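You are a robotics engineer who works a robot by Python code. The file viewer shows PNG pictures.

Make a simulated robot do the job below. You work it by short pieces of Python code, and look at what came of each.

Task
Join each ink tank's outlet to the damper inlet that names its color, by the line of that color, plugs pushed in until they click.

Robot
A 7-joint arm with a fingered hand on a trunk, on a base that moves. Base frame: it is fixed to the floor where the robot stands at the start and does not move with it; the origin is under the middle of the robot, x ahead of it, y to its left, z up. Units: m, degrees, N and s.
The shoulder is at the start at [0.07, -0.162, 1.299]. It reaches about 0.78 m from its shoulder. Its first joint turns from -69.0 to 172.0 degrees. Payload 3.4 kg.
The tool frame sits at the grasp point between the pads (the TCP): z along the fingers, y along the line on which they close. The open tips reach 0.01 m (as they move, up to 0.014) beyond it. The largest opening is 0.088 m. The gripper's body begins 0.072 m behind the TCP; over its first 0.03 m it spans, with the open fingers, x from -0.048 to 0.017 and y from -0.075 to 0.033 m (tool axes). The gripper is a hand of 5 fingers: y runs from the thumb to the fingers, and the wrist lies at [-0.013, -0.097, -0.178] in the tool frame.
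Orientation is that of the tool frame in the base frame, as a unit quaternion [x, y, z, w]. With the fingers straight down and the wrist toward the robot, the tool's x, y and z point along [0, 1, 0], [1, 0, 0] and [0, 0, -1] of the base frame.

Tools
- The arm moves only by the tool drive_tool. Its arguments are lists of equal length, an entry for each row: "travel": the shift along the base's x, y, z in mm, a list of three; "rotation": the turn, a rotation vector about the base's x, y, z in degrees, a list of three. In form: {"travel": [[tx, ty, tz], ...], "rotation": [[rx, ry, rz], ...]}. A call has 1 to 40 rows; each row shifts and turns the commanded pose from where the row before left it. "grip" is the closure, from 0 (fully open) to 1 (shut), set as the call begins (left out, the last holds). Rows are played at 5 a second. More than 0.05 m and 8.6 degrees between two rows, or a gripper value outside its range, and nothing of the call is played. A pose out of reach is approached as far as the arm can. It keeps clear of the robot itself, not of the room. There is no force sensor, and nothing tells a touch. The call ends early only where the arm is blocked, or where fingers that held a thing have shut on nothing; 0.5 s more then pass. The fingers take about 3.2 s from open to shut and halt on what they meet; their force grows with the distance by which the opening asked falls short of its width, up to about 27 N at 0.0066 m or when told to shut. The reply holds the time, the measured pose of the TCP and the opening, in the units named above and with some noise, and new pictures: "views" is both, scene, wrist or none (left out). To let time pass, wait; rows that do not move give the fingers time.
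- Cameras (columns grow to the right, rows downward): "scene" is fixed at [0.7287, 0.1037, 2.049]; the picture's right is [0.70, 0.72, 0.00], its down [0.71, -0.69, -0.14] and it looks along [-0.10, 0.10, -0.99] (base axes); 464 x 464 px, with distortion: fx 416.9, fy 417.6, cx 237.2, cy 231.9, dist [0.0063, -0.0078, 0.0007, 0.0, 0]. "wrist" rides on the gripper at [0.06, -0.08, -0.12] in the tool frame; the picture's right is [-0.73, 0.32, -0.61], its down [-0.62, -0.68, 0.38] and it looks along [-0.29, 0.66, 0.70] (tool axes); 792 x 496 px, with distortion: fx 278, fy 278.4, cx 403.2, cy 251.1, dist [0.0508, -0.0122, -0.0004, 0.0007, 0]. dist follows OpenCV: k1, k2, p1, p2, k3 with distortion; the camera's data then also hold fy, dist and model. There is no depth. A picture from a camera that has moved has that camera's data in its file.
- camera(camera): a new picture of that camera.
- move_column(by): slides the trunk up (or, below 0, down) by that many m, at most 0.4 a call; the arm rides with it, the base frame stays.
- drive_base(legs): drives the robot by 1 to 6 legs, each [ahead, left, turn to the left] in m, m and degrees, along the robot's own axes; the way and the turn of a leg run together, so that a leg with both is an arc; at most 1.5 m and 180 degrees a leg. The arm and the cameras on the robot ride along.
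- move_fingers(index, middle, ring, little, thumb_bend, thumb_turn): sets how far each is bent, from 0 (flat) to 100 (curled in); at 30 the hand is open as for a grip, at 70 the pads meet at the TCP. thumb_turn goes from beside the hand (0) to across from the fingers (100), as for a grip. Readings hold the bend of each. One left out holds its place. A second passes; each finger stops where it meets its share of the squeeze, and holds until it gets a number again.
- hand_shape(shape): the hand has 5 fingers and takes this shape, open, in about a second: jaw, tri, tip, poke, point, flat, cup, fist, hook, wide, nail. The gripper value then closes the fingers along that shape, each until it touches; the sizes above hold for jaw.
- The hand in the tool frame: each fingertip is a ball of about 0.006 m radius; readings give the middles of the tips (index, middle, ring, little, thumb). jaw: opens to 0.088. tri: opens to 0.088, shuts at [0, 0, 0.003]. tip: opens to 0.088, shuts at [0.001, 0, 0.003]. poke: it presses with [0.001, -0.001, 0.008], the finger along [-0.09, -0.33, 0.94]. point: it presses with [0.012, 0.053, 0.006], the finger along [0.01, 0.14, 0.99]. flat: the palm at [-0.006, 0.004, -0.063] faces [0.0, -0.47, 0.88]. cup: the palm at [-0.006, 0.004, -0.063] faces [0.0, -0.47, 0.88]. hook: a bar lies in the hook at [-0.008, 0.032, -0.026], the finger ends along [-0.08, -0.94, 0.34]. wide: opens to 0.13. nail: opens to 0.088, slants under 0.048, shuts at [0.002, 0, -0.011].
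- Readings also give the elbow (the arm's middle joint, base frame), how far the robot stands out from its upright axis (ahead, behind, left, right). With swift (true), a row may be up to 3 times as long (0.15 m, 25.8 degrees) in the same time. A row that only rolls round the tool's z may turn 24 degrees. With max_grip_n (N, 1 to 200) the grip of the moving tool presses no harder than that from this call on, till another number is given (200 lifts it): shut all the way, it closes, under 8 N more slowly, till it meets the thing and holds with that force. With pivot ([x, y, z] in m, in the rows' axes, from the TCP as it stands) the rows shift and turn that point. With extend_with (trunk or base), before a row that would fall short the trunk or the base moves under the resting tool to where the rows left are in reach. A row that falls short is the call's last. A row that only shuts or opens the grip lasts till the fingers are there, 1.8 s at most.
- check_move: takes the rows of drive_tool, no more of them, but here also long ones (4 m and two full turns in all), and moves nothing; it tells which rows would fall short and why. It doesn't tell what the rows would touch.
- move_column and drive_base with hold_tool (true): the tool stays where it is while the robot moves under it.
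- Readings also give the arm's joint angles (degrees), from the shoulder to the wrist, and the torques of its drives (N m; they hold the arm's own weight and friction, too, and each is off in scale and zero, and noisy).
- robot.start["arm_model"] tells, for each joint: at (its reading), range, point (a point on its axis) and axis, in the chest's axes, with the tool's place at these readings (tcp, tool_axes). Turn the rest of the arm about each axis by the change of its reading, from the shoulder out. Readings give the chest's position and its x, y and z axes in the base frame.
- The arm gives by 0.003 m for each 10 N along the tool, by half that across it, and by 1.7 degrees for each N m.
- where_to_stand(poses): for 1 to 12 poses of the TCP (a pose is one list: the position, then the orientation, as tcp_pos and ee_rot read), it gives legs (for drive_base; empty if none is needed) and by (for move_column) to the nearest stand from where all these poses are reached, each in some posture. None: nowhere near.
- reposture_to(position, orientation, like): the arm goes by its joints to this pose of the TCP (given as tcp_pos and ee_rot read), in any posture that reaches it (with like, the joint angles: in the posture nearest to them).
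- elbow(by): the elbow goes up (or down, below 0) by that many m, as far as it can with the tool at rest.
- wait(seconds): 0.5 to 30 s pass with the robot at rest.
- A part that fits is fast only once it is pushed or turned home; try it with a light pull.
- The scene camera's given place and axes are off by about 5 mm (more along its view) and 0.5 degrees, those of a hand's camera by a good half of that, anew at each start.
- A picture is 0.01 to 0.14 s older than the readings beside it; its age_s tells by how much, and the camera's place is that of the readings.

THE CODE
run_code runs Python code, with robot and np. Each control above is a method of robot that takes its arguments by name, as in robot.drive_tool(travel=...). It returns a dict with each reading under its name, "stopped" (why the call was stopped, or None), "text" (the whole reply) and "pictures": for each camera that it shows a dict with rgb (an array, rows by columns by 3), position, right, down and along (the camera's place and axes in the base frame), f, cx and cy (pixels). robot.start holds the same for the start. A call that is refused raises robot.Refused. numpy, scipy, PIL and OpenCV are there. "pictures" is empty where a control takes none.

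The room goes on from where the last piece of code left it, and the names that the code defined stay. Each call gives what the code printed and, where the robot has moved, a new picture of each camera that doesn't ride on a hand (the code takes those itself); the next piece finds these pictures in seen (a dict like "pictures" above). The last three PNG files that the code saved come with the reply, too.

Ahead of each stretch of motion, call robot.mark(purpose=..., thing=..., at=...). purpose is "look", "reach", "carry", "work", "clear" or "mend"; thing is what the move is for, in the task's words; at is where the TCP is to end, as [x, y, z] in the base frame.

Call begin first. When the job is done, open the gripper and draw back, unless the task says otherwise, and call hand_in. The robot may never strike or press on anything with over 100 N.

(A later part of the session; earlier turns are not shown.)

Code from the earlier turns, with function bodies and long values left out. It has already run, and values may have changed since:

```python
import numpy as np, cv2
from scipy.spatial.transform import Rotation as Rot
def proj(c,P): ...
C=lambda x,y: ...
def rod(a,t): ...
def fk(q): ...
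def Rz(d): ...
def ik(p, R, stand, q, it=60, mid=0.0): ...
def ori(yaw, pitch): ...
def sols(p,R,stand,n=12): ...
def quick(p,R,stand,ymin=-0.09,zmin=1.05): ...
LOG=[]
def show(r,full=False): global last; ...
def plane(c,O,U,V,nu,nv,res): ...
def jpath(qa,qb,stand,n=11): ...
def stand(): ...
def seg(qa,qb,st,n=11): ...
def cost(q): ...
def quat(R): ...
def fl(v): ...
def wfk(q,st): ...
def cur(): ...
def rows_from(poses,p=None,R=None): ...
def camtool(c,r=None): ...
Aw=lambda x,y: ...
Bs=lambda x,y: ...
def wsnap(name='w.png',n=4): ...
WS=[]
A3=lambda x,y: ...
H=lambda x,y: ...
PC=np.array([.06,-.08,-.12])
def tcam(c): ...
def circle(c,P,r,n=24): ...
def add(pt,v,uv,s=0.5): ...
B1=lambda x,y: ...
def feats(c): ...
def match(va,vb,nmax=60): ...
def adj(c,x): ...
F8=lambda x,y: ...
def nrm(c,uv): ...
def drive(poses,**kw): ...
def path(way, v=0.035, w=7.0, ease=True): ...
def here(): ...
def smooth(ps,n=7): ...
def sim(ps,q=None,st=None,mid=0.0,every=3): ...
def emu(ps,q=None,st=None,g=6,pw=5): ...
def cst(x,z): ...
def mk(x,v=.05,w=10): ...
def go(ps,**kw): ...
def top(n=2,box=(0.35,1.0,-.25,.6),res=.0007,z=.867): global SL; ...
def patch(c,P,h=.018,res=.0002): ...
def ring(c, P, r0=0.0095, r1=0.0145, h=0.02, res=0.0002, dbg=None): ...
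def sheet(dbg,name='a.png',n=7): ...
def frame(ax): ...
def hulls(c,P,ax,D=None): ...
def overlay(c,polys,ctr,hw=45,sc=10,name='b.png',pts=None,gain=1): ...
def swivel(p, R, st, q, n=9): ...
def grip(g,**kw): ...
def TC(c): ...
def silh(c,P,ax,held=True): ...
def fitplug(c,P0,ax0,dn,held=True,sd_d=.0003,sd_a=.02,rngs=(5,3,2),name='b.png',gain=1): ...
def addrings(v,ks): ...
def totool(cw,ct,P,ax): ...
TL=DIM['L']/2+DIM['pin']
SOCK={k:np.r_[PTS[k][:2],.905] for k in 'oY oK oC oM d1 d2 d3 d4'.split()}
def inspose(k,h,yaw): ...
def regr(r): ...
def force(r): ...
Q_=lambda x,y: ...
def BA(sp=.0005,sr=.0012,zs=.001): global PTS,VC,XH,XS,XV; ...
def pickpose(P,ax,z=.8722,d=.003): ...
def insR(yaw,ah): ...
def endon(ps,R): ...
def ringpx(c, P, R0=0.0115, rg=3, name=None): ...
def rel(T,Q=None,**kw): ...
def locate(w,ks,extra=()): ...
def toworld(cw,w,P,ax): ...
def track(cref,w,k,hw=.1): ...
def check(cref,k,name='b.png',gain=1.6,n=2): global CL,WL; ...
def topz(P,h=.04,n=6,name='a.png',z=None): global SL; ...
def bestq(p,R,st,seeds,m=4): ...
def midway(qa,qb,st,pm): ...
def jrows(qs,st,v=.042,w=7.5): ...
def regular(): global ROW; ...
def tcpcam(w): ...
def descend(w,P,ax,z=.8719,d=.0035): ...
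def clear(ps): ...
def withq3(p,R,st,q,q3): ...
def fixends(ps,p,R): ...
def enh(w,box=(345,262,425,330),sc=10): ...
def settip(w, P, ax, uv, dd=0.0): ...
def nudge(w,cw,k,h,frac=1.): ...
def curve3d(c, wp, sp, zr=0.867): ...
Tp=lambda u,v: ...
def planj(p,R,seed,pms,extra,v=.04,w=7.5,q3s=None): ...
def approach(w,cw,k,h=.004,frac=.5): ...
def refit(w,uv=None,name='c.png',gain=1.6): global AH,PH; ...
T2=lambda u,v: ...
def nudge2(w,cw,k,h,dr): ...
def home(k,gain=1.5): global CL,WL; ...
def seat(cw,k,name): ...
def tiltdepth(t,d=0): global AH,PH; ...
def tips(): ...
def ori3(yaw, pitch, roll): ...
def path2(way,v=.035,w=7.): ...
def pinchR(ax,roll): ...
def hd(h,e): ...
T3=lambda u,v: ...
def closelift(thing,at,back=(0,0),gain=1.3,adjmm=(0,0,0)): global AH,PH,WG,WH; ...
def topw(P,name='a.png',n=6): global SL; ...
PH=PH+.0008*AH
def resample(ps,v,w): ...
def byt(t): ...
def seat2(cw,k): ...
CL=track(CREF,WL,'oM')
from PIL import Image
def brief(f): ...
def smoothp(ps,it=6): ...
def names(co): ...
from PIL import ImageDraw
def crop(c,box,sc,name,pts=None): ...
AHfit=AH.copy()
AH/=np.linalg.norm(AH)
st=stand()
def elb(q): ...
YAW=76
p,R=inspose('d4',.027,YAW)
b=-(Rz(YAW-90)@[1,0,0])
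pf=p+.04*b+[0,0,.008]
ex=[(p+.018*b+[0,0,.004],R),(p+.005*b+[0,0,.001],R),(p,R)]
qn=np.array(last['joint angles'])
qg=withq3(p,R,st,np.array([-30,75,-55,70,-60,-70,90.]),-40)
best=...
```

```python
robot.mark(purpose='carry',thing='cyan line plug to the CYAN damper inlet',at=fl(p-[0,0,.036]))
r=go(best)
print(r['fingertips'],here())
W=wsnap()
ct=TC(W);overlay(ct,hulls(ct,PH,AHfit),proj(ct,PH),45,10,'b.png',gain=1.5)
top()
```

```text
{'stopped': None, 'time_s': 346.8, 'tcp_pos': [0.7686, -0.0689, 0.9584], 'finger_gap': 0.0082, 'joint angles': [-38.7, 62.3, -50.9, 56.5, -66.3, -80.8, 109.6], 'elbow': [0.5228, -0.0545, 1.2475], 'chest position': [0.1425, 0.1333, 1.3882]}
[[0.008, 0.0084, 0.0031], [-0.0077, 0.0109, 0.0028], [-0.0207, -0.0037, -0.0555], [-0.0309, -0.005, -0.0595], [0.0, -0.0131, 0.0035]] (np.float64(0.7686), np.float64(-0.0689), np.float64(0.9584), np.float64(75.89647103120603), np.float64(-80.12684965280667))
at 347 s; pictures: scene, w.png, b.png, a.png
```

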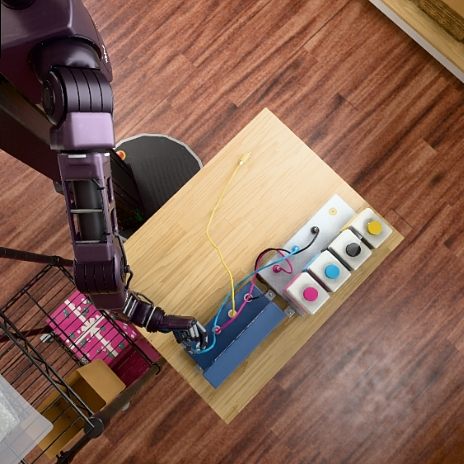

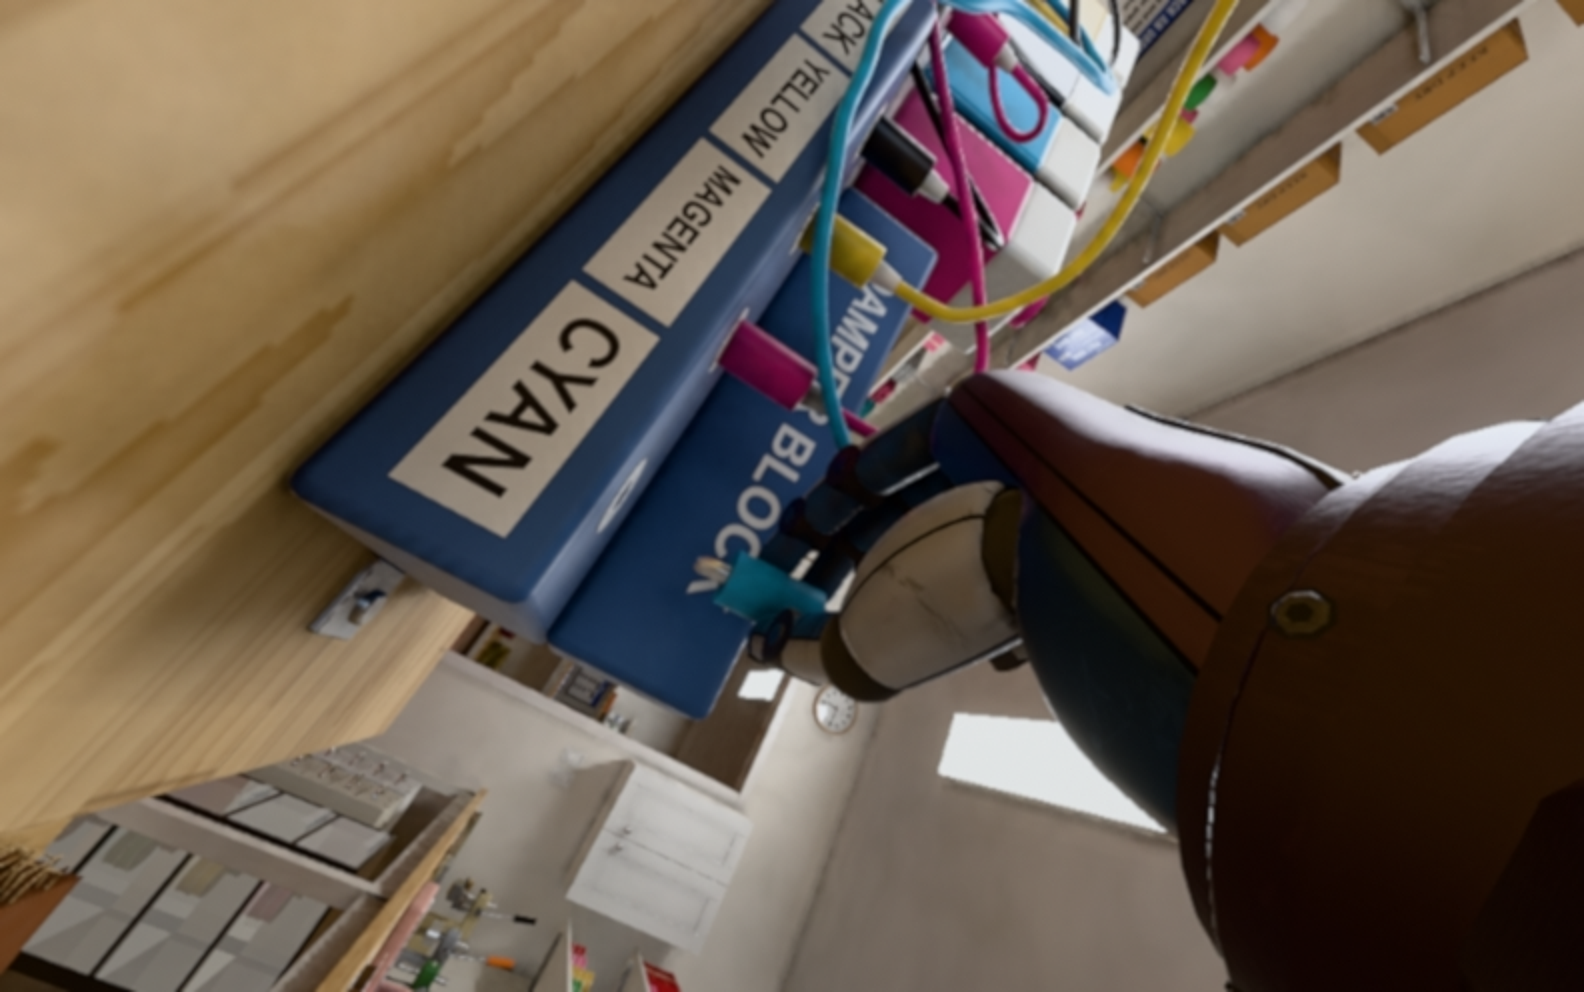

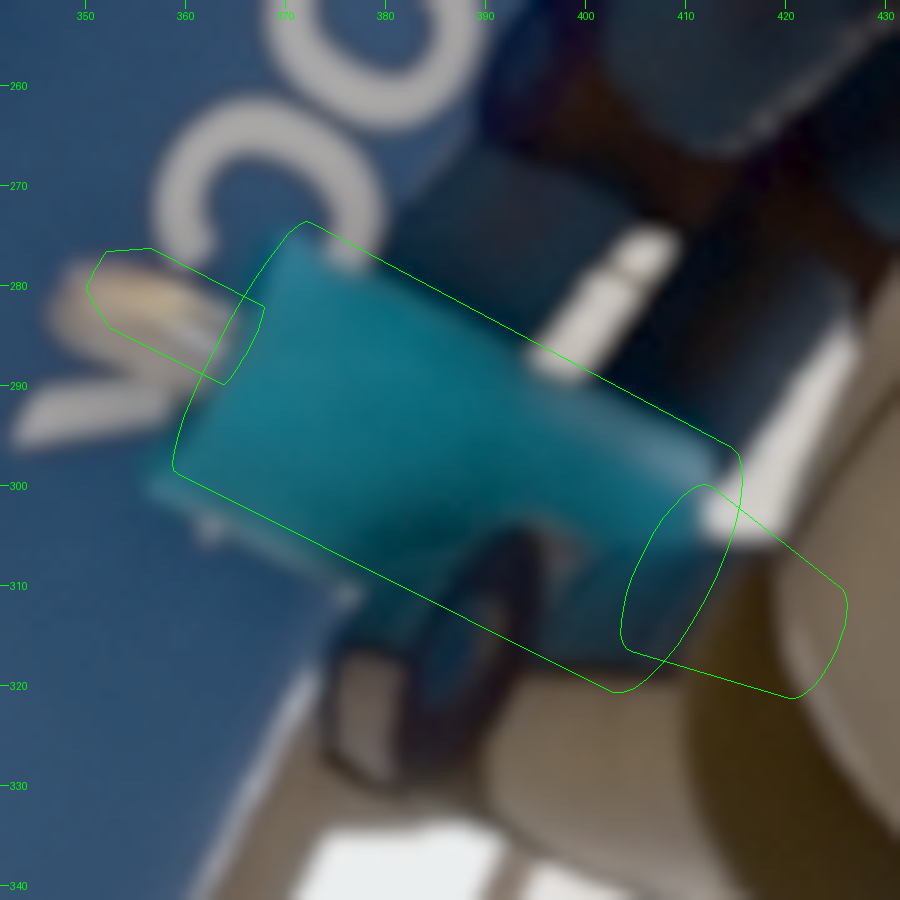

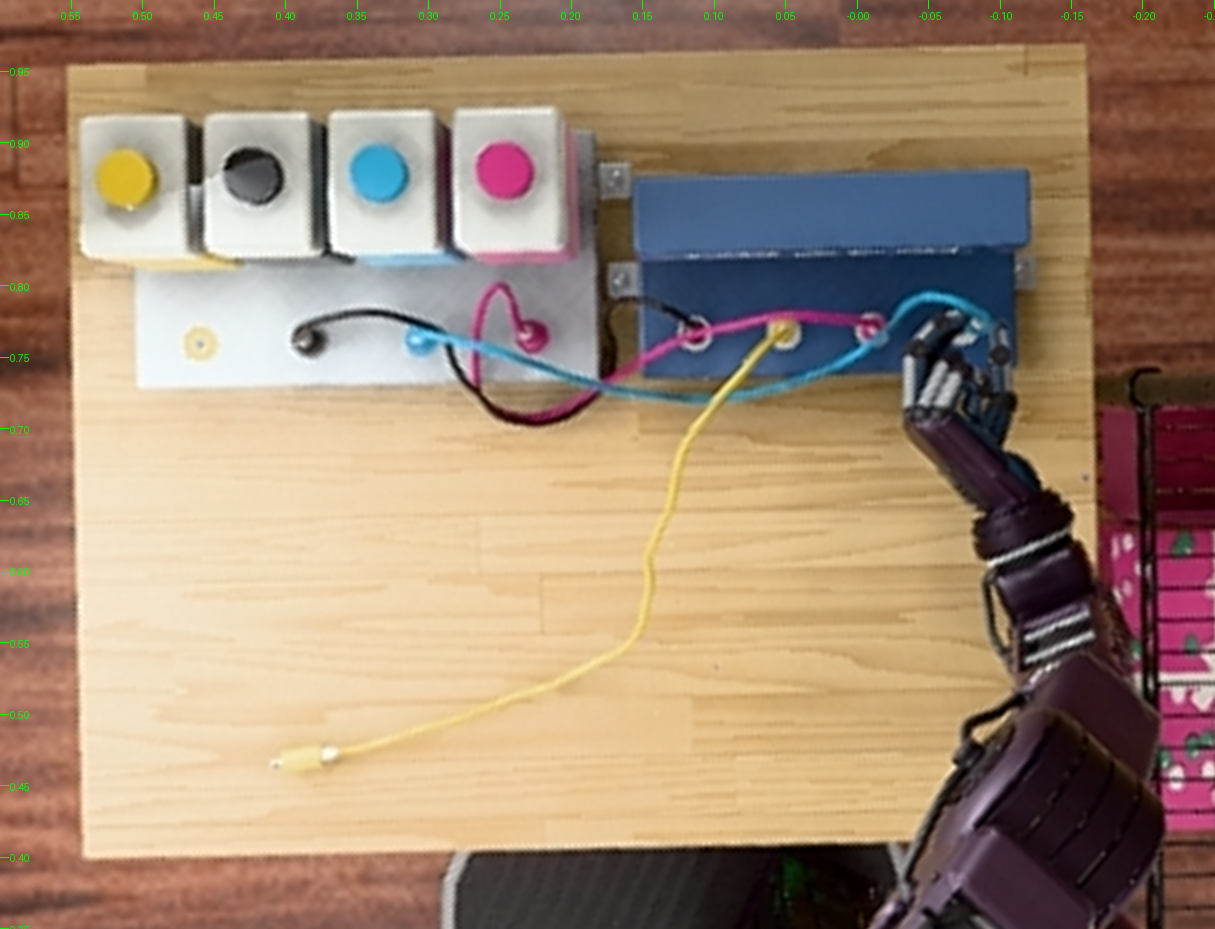

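```python
W=wsnap(None,8)
PH0,AH0=PH.copy(),AHfit.copy()
ct=TC(W)
print(brief(fitplug)[:3000])
cw=locate(W,['d4']);CREF=cw
topw(np.array([SOCK['d4'][0],SOCK['d4'][1],.965]))
```

```text
cv2 GaussianBlur + NULL|self c 'rgb' [] astype + NULL|self float call1 (0, 0) 0.6 call3 =>im; np array + NULL|self ax0 float call2 np linalg norm + NULL|self ax0 call1 / =>ax0; np array + NULL|self P0 float call2 =>P0; np array + NULL|self dn float call2 =>dn; np cross + NULL|self dn ax0 call2 =>sv; P0 ax0 dn sv build_tupl4 <code> make_funct set_functi =>un; np zeros + NULL|self 7 call1 =>x; rngs get_iter extended_a for_iter =>rg; silh + NULL c build_list1 un x call1 list_exten held list_appen call_intri call_funct unpack_seq =>U, M; =>G; np arange + NULL|self rg unary_nega rg 0.01 + 0.2 call3 =>ts, U; None None build_slic2 None build_tupl2 [] ts None None None build_slic2 None build_tupl3 [] M None None build_slic2 None build_tupl2 [] * + =>S_; np stack + NULL|self range + NULL 3 call1 get_iter k swap build_list0 swap get_iter for_iter =>k; map_coordinates + NULL im Ellipsis k build_tupl2 [] S_ (Ellipsis, 1) [] S_ (Ellipsis, 0) [] build_list2 3 ('order',) call_kw list_appen jump_backw end_for pop_top swap =>k; -1 call2 =>pr; np linalg norm + NULL|self np gradient + NULL|self pr 1 ('axis',) call_kw 2 ('axis',) call_kw =>g; U, ts g argmax + NULL|self 1 call1 [] None None build_slic2 None build_tupl2 [] M * + =>E; E G c dn held sd_a sd_d un build_tupl8 <code> make_funct set_functi =>f; least_squares + NULL f x call2 =>s; s x =>x; extended_a jump_backw end_for pop_top un x call1 unpack_seq =>P; =>ax; name to_bool pop_jump_i overlay + NULL c hulls + NULL c P ax call3 proj + NULL c P call2 45 10 name E gain ('pts', 'gain') call_kw pop_top print + NULL 'plug' P 'axis' ax 'tip' P ax DIM 'L' []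 2 / DIM 'pin' [] + * + 'bias' x 5 None binary_sli round + NULL|self 2 call1 'cost' round + NULL s cost 1 call2 call10 pop_top P ax build_tupl2 return_val swap pop_top swap =>k; reraise
pose corr [ 0.09 -0.62  0.02 -0.58 -0.09 -0.19] res [ 0.  -0.1]
at 347 s; pictures: a.png
```

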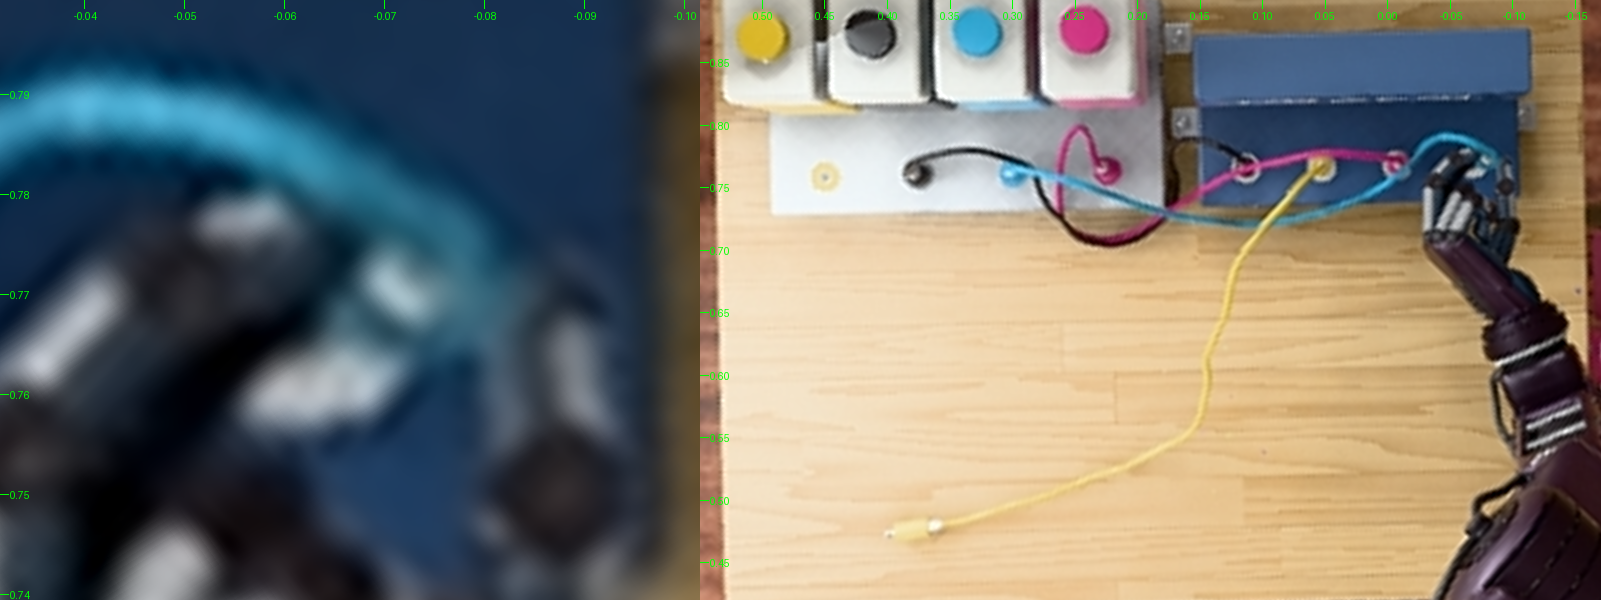

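```python
print(len(WS),type(WS[0]))
sel=[]
for i,x in enumerate(WS):
    try:
        t=tcpcam(x)
        if t[0]>.74:sel.append(i);print(i,t.round(4),end=' | ')
    except Exception as e:pass
```

```text
148 <class 'dict'>
0 [ 0.9348 -0.1249  0.9205] | 1 [ 0.9366 -0.1246  0.8716] | 2 [0.8992 0.0703 1.6019] | 15 [0.7623 0.2238 0.9702] | 21 [0.7586 0.3753 0.974 ] | 22 [0.7577 0.3759 0.9368] | 23 [0.7577 0.3757 0.9279] | 24 [0.7568 0.3761 0.9277] | 25 [0.7573 0.3764 0.9254] | 26 [0.7554 0.3766 0.9224] | 27 [0.7555 0.3775 0.9193] | 28 [0.7552 0.3771 0.9236] | 34 [0.7626 0.1147 0.9739] | 35 [0.7626 0.1147 0.9739] | 36 [0.7631 0.1144 0.9388] | 37 [0.7631 0.1144 0.9388] | 38 [0.7633 0.1157 0.9332] | 39 [0.7635 0.1172 0.9281] | 40 [0.7623 0.1162 0.9214] | 41 [0.7611 0.1151 0.9178] | 42 [0.7637 0.1137 0.9208] | 47 [ 0.7673 -0.0041  0.9698] | 48 [ 0.7653 -0.0038  0.936 ] | 49 [ 0.7653 -0.0038  0.936 ] | 50 [ 0.7646 -0.0067  0.9335] | 51 [ 0.764  -0.0059  0.9291] | 52 [ 0.765  -0.0048  0.9218] | 53 [ 0.7657 -0.0043  0.9182] | 54 [ 0.7656 -0.0056  0.9233] | 60 [0.7593 0.2264 0.9734] | 61 [0.7649 0.189  0.9425] | 62 [0.7649 0.189  0.9426] | 63 [0.7612 0.2244 0.937 ] | 64 [0.7612 0.2244 0.937 ] | 65 [0.7601 0.2252 0.9345] | 66 [0.759  0.2255 0.929 ] | 67 [0.7594 0.2258 0.9261] | 68 [0.7594 0.2253 0.9199] | 69 [0.7594 0.2253 0.9199] | 70 [0.7606 0.2231 0.9142] | 71 [0.7601 0.2234 0.9173] | 78 [0.7526 0.3081 0.9683] | 79 [0.7526 0.3081 0.9683] | 80 [0.7588 0.3008 0.9365] | 81 [0.7587 0.3017 0.9291] | 82 [0.7575 0.2994 0.9336] | 83 [0.7589 0.3011 0.9316] | 84 [0.7569 0.3022 0.9296] | 85 [0.7569 0.3014 0.9305] | 86 [0.755  0.299  0.9303] | 87 [0.7569 0.3007 0.932 ] | 88 [0.7559 0.3011 0.9291] | 89 [0.7553 0.3007 0.9322] | 90 [0.7553 0.3007 0.9322] | 91 [0.7424 0.3274 0.9594] | 92 [0.7427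 0.3089 0.9164] | 99 [0.7601 0.3002 0.9577] | 100 [0.759  0.3004 0.9382] | 101 [0.761  0.3012 0.9312] | 102 [0.7595 0.3002 0.9287] | 103 [0.7595 0.2997 0.921 ] | 104 [0.7599 0.3006 0.9203] | 105 [0.7616 0.2994 0.9231] | 106 [0.762  0.2997 0.9272] | 112 [0.7634 0.0562 0.9587] | 113 [0.7637 0.0596 0.937 ] | 114 [0.7659 0.0573 0.932 ] | 115 [0.7646 0.0584 0.93  ] | 116 [0.7635 0.0586 0.9323] | 117 [0.7626 0.0582 0.9281] | 118 [0.7632 0.0581 0.9213] | 119 [0.7641 0.0574 0.9186] | 120 [0.7639 0.0581 0.9172] | 121 [0.7644 0.0564 0.923 ] | 122 [0.7641 0.0562 0.9236] | 125 [0.7604 0.2219 0.9268] | 126 [0.7604 0.2236 0.9271] | 127 [0.7591 0.2262 0.9231] | 128 [0.7583 0.2277 0.9224] | 129 [0.7593 0.2251 0.9275] | 130 [0.7587 0.2259 0.9233] | 131 [0.7587 0.2259 0.9233] | 132 [0.7624 0.2265 0.9229] | 146 [ 0.7674 -0.0684  0.9602] | 147 [ 0.7674 -0.0684  0.9602] |
at 347 s; pictures: none, as the robot has not moved
```

```python
def mont(ids,name='a.png',ncol=4,g=1.7):
    tl=[]
    for i in ids:
        x=WS[i] if isinstance(i,int) else i
        ct=TC(x);overlay(ct,hulls(ct,PH0,AH0)[:3],np.array([385,297]),42,5,'b.png',gain=g)
        im=Image.open('b.png').convert('RGB');ImageDraw.Draw(im).text((30,400),str(i if isinstance(i,int) else 'now'),fill=(255,255,0));tl.append(np.array(im))
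    while len(tl)%ncol:tl.append(tl[0]*0)
    Image.fromarray(np.vstack([np.hstack(tl[j:j+ncol]) for j in range(0,len(tl),ncol)])).save(name)
mont([77,78,80,88, 111,112,113,117, 46,47,145,147])
mont([20,21,22,25, 33,34,36,39, 98,99,100,102],'c.png')
```

```text
at 347 s; pictures: a.png, b.png, c.png
```

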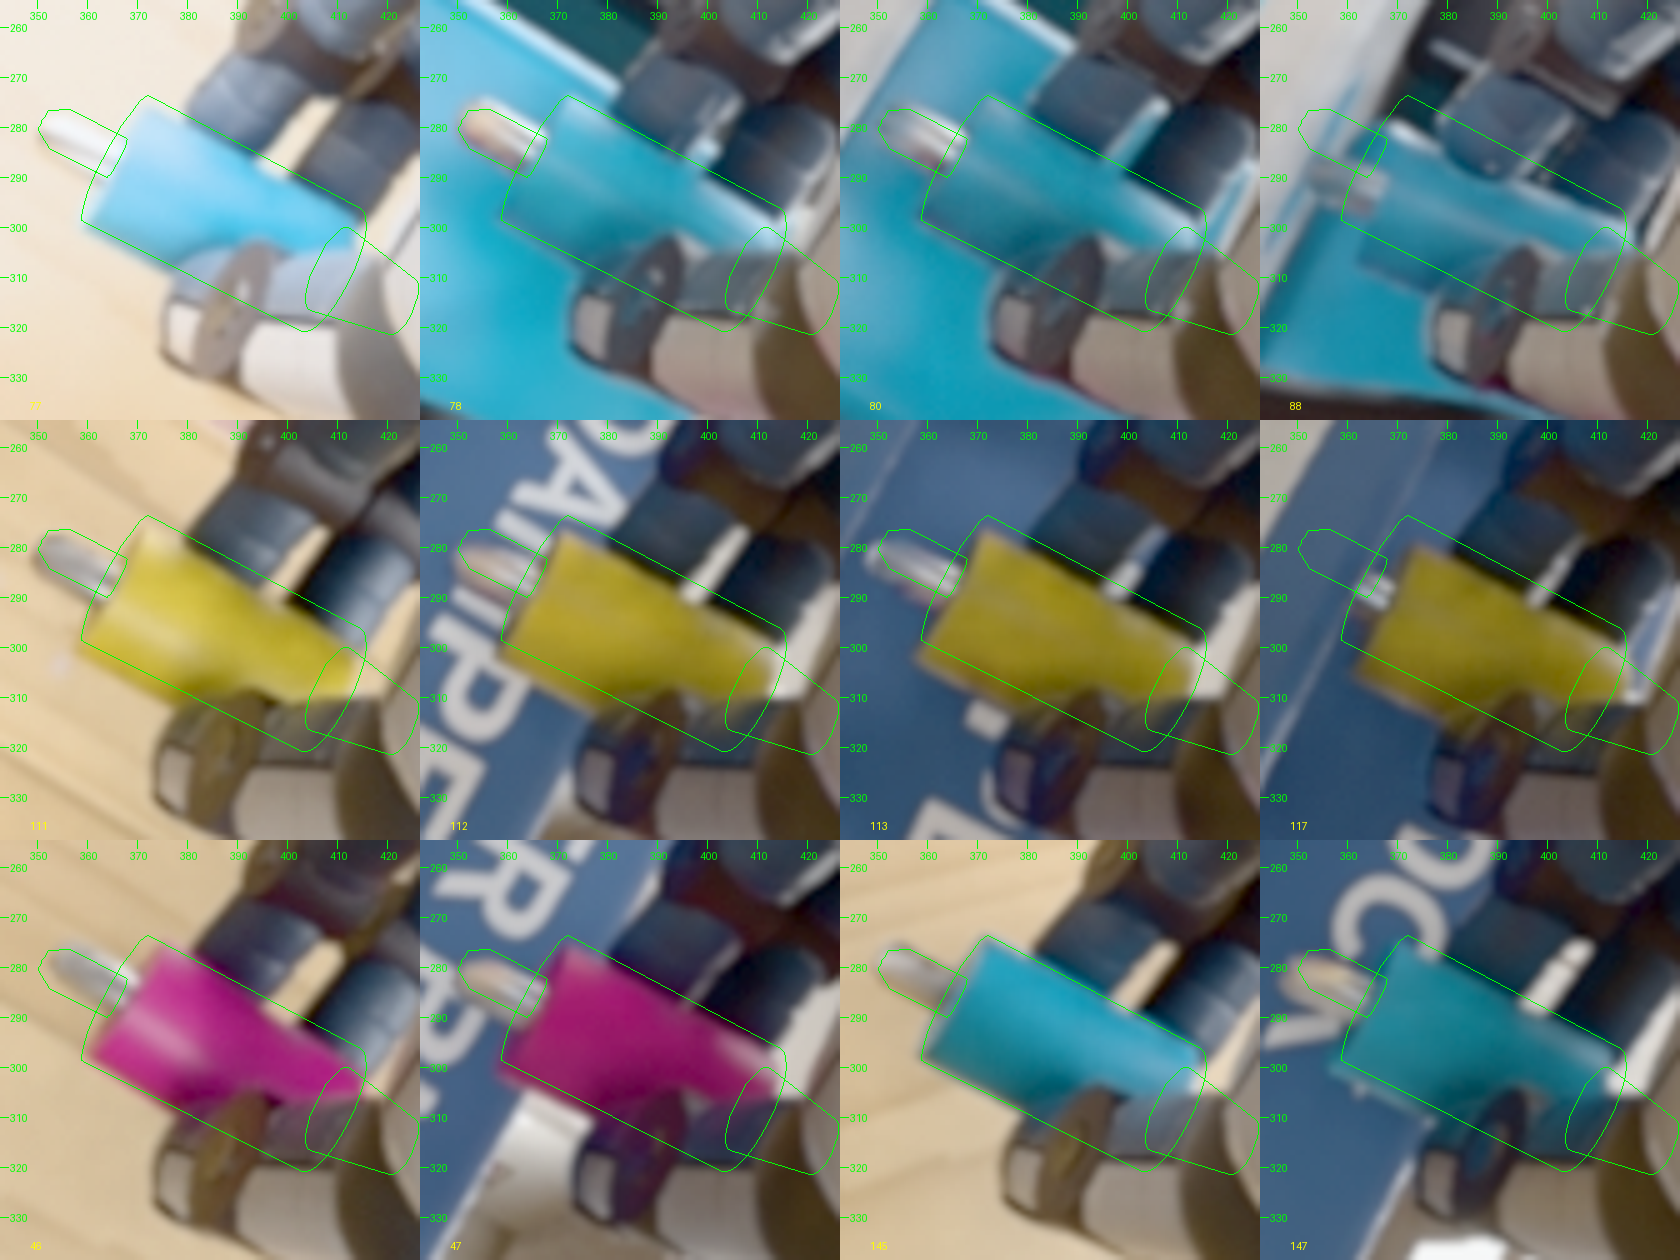

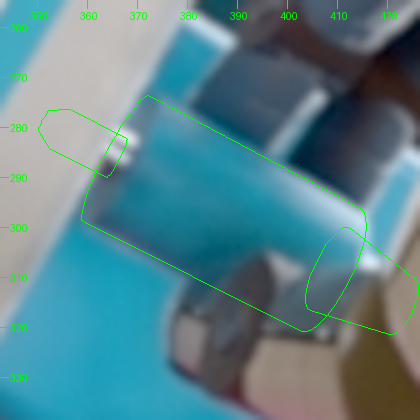

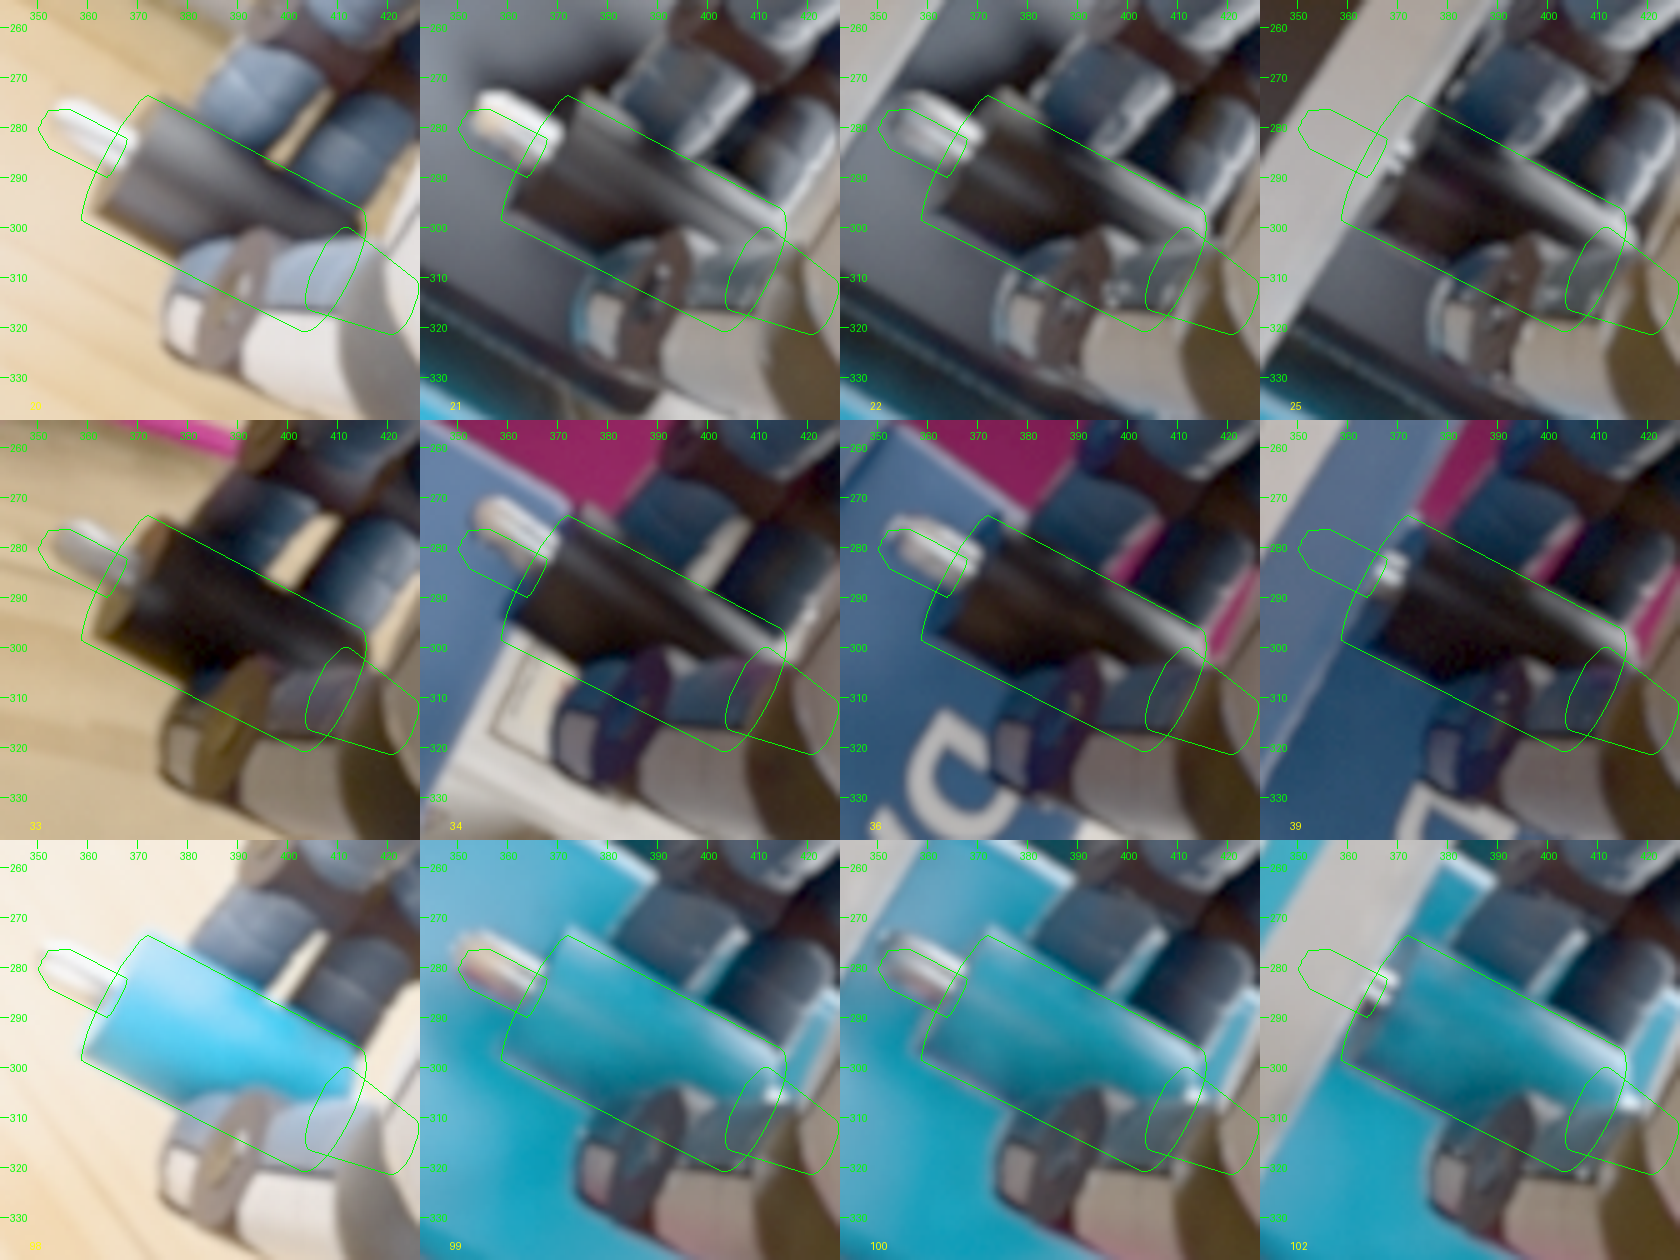

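```python
PH,AH=PH0+[0,0,.0005],AH0+[0,0,.012];AH/=np.linalg.norm(AH)
refit(W,(348.3,282.3))
Pw,aw=toworld(cw,W,PH,AH);print(Pw+TL*aw-SOCK['d4'],aw,cw['position'])
overlay(cw,[[proj(cw,SOCK['d4']+r_*np.array([np.cos(a),np.sin(a),0])) for a in np.linspace(0,2*np.pi,40)] for r_ in(.011,.004)],proj(cw,SOCK['d4']),28,14,'b.png')
```

```text
plug [ 0.0068 -0.0022  0.0043] axis [ 0.9762 -0.122   0.1793] tip [ 0.0293 -0.005   0.0084] bias [0.48 0.1 ] cost 23.5
[-0.0001 -0.0058  0.0239] [-0.0132 -0.0881 -0.996 ] [ 0.6211 -0.1152  0.9196]
at 347 s; pictures: c.png, b.png
```

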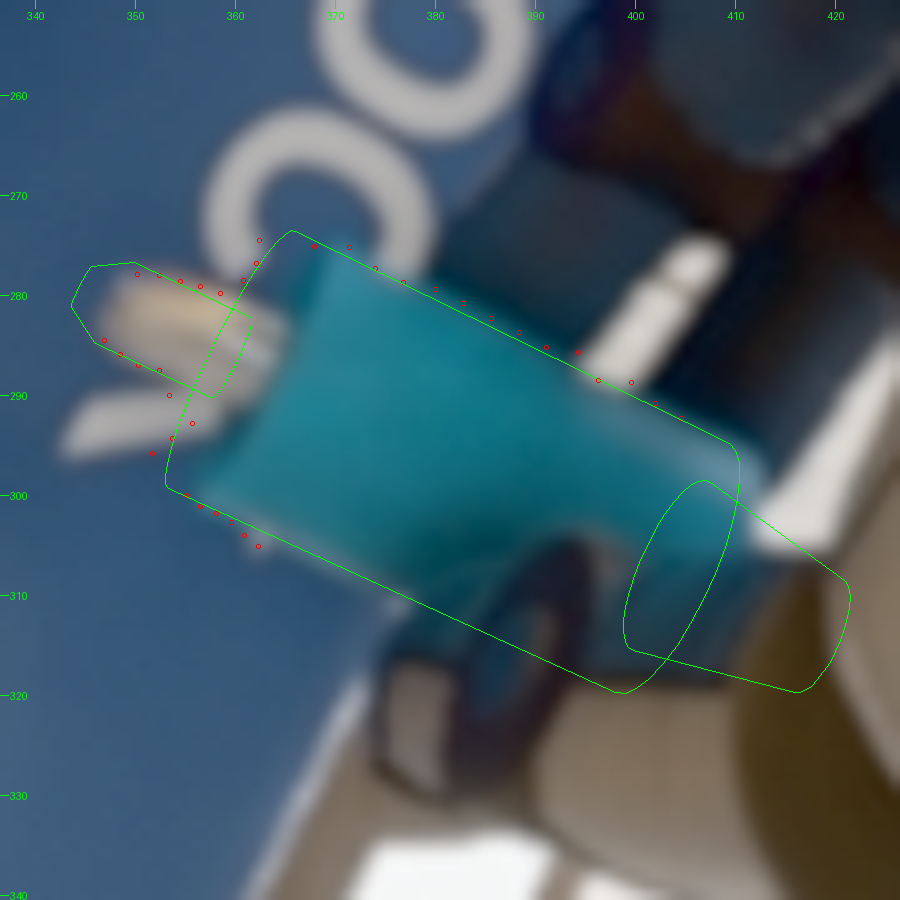

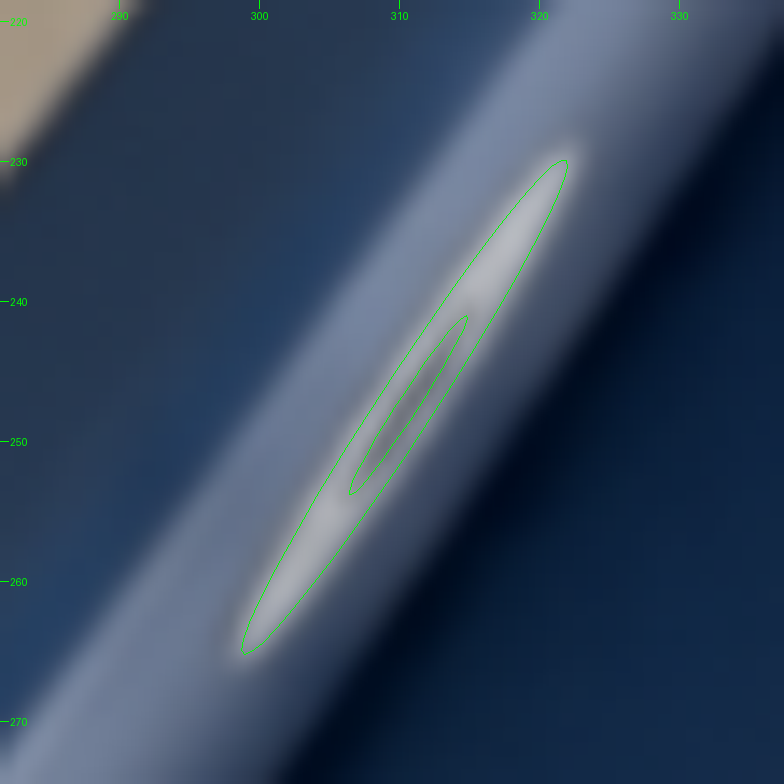

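```python
PH=PH-.0021*AH+[0,-.0001,0]
k='d4'
S_true=SOCK[k].copy()
vd=(S_true-cw['position'])*[1,1,0];vd/=np.linalg.norm(vd)
SOCK[k]=S_true-.0014*vd
try: r=approach(W,cw,k,h=.0045,frac=.5)
finally: SOCK[k]=S_true
e=check(CREF,k)
print('along view',e[:2]@vd[:2],'lateral',np.cross(vd,e)[2],r['fingertips'])
seat(CL,k,'c.png');topw(SOCK[k])
```

```text
move [ -1.4548   4.0454 -21.3699] [ 2.5249 -0.379   0.    ] cam at home 0.875702485758574
{'stopped': None, 'time_s': 348.2, 'tcp_pos': [0.7669, -0.0638, 0.9383], 'finger_gap': 0.0085, 'joint angles': [-36.4, 55.1, -43.4, 47.4, -75.5, -76.4, 113.0], 'elbow': [0.4975, -0.054, 1.2185], 'chest position': [0.1433, 0.1336, 1.3863]}
F [-0.8  0.1  0.3]
track n 59 corr [-1.2   0.58 -0.92  1.49  0.46 -1.42] med res 0.04
tip-socket mm [-0.81  0.3   3.96] [-0.0103 -0.0473 -0.9988]
along view -0.6752821399805384 lateral 0.5352628216621753 [[0.0071, 0.0089, 0.0024], [-0.0077, 0.0109, 0.0028], [-0.0207, -0.0037, -0.0555], [-0.0309, -0.005, -0.0595], [0.0, -0.0131, 0.0035]]
at 349 s; pictures: scene, b.png, c.png, a.png
```

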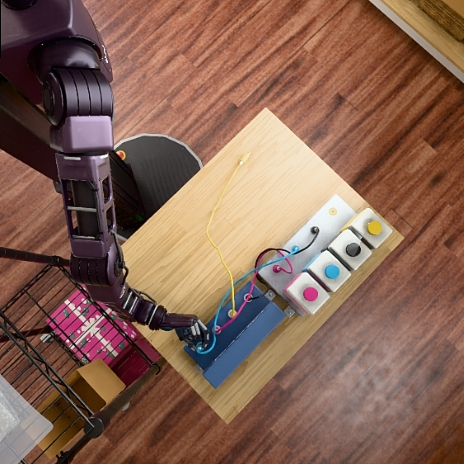

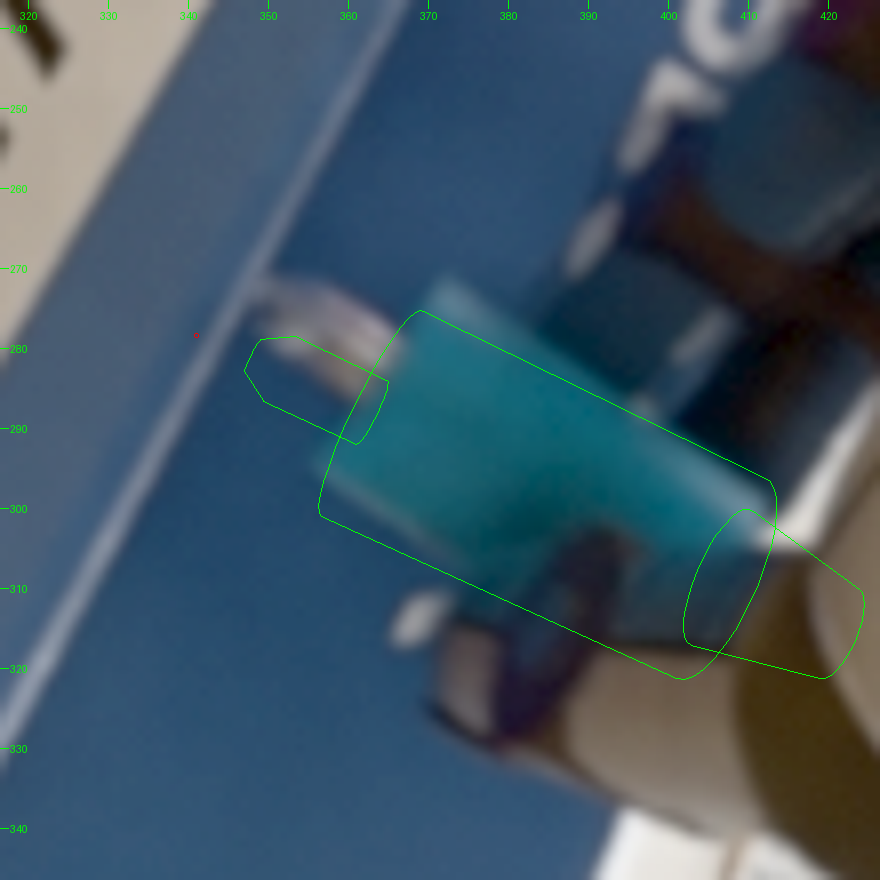

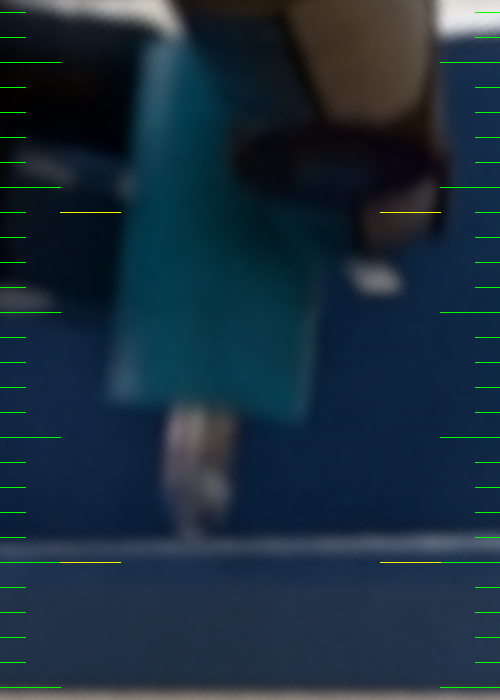

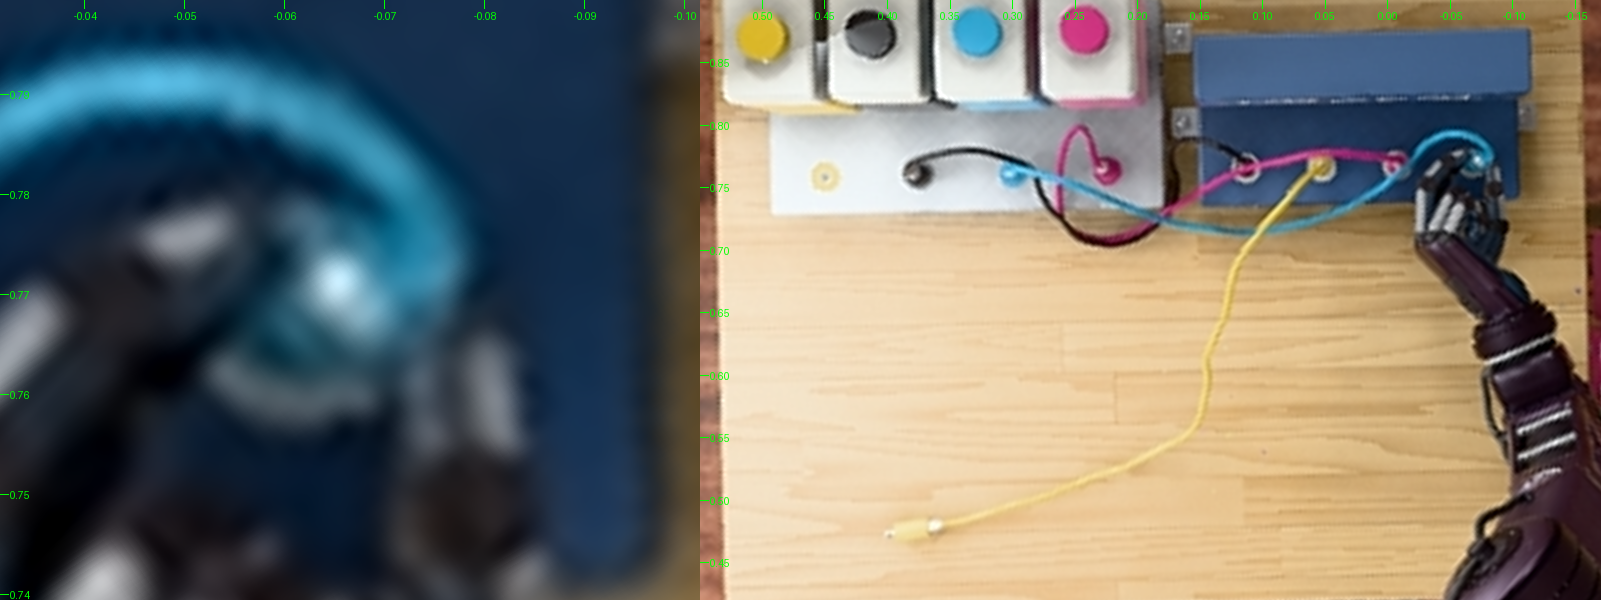

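```python
e=check(CREF,k,n=6)
seat(CL,k,'c.png')
mont([145,147,len(WS)-2,len(WS)-1],'a.png')
```

```text
track n 59 corr [-1.16  0.54 -0.93  1.62  0.62 -1.26] med res 0.04
tip-socket mm [-0.84  0.22  4.03] [-0.0102 -0.0474 -0.9988]
at 349 s; pictures: c.png, b.png, a.png
```

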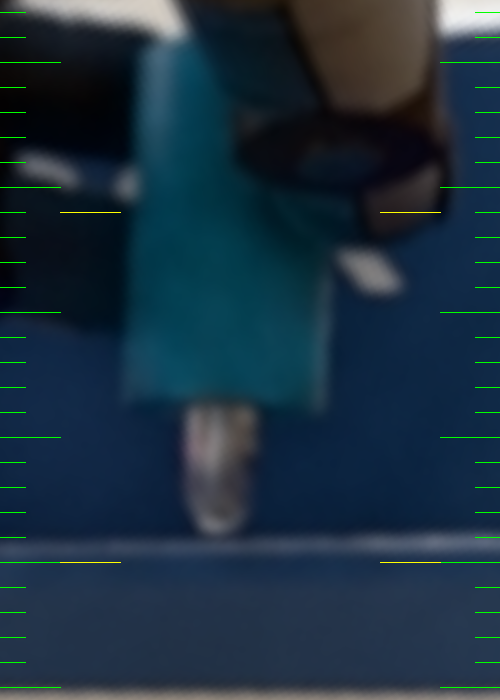

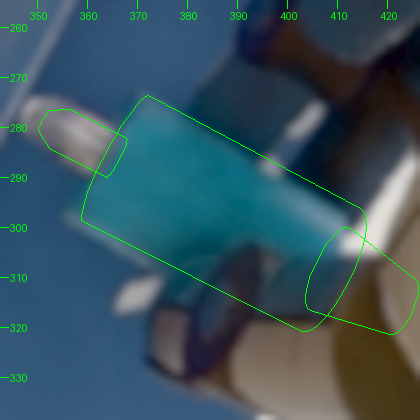

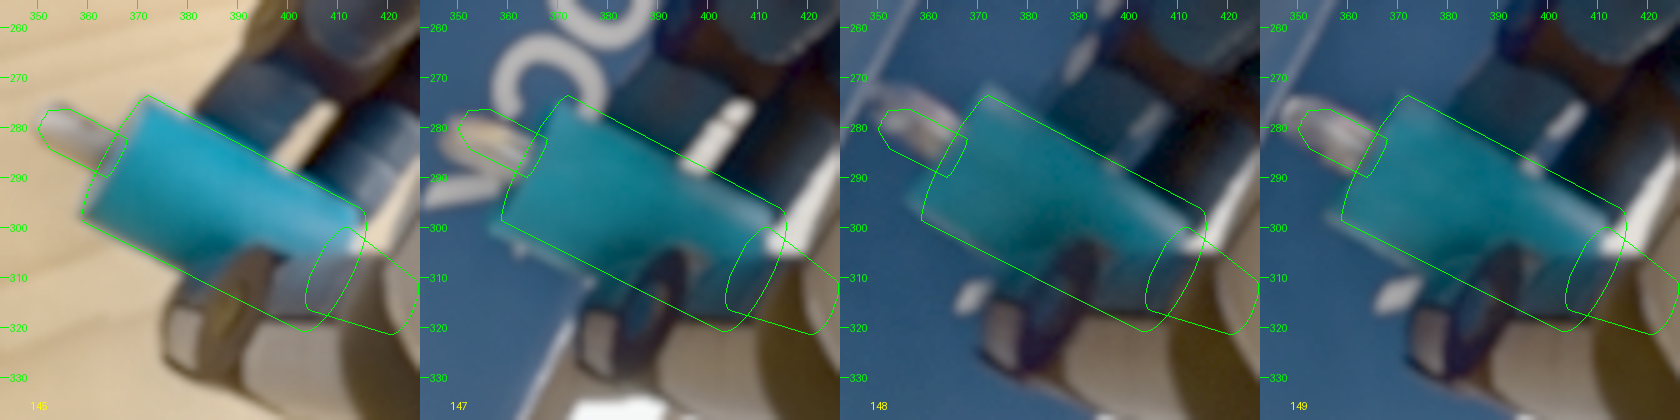

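```python
robot.mark(purpose='work',thing='cyan line plug into the CYAN damper inlet',at=fl(cur()[0]+[0,-.003,-.018]))
r=rel([[.15,-2.7,0],[0,0,-1.5],[0,0,-2.0],[0,0,-1.8]])
e=check(CREF,k,n=3)
print('along view',e[:2]@vd[:2],'lateral',np.cross(vd,e)[2],r['fingertips'])
seat(CL,k,'c.png');topw(SOCK[k])
```

```text
{'stopped': None, 'time_s': 350.2, 'tcp_pos': [0.7662, -0.0655, 0.9329], 'finger_gap': 0.0076, 'joint angles': [-36.8, 51.9, -36.9, 43.6, -82.0, -73.4, 114.3], 'elbow': [0.4841, -0.0559, 1.2139], 'chest position': [0.142, 0.1327, 1.3871]}
F [-1.3  0.4  2.3]
track n 59 corr [-0.51 -0.43  0.54  1.87 -0.29 -2.87] med res 0.03
tip-socket mm [-0.53 -1.78 -0.71] [-0.0083 -0.0475 -0.9988]
along view -1.0612465834125204 lateral -1.5270435455591949 [[0.0073, 0.0089, 0.0026], [-0.0067, 0.0102, 0.0029], [-0.0207, -0.0037, -0.0555], [-0.0309, -0.005, -0.0595], [0.0, -0.0131, 0.0035]]
at 350 s; pictures: scene, b.png, c.png, a.png
```

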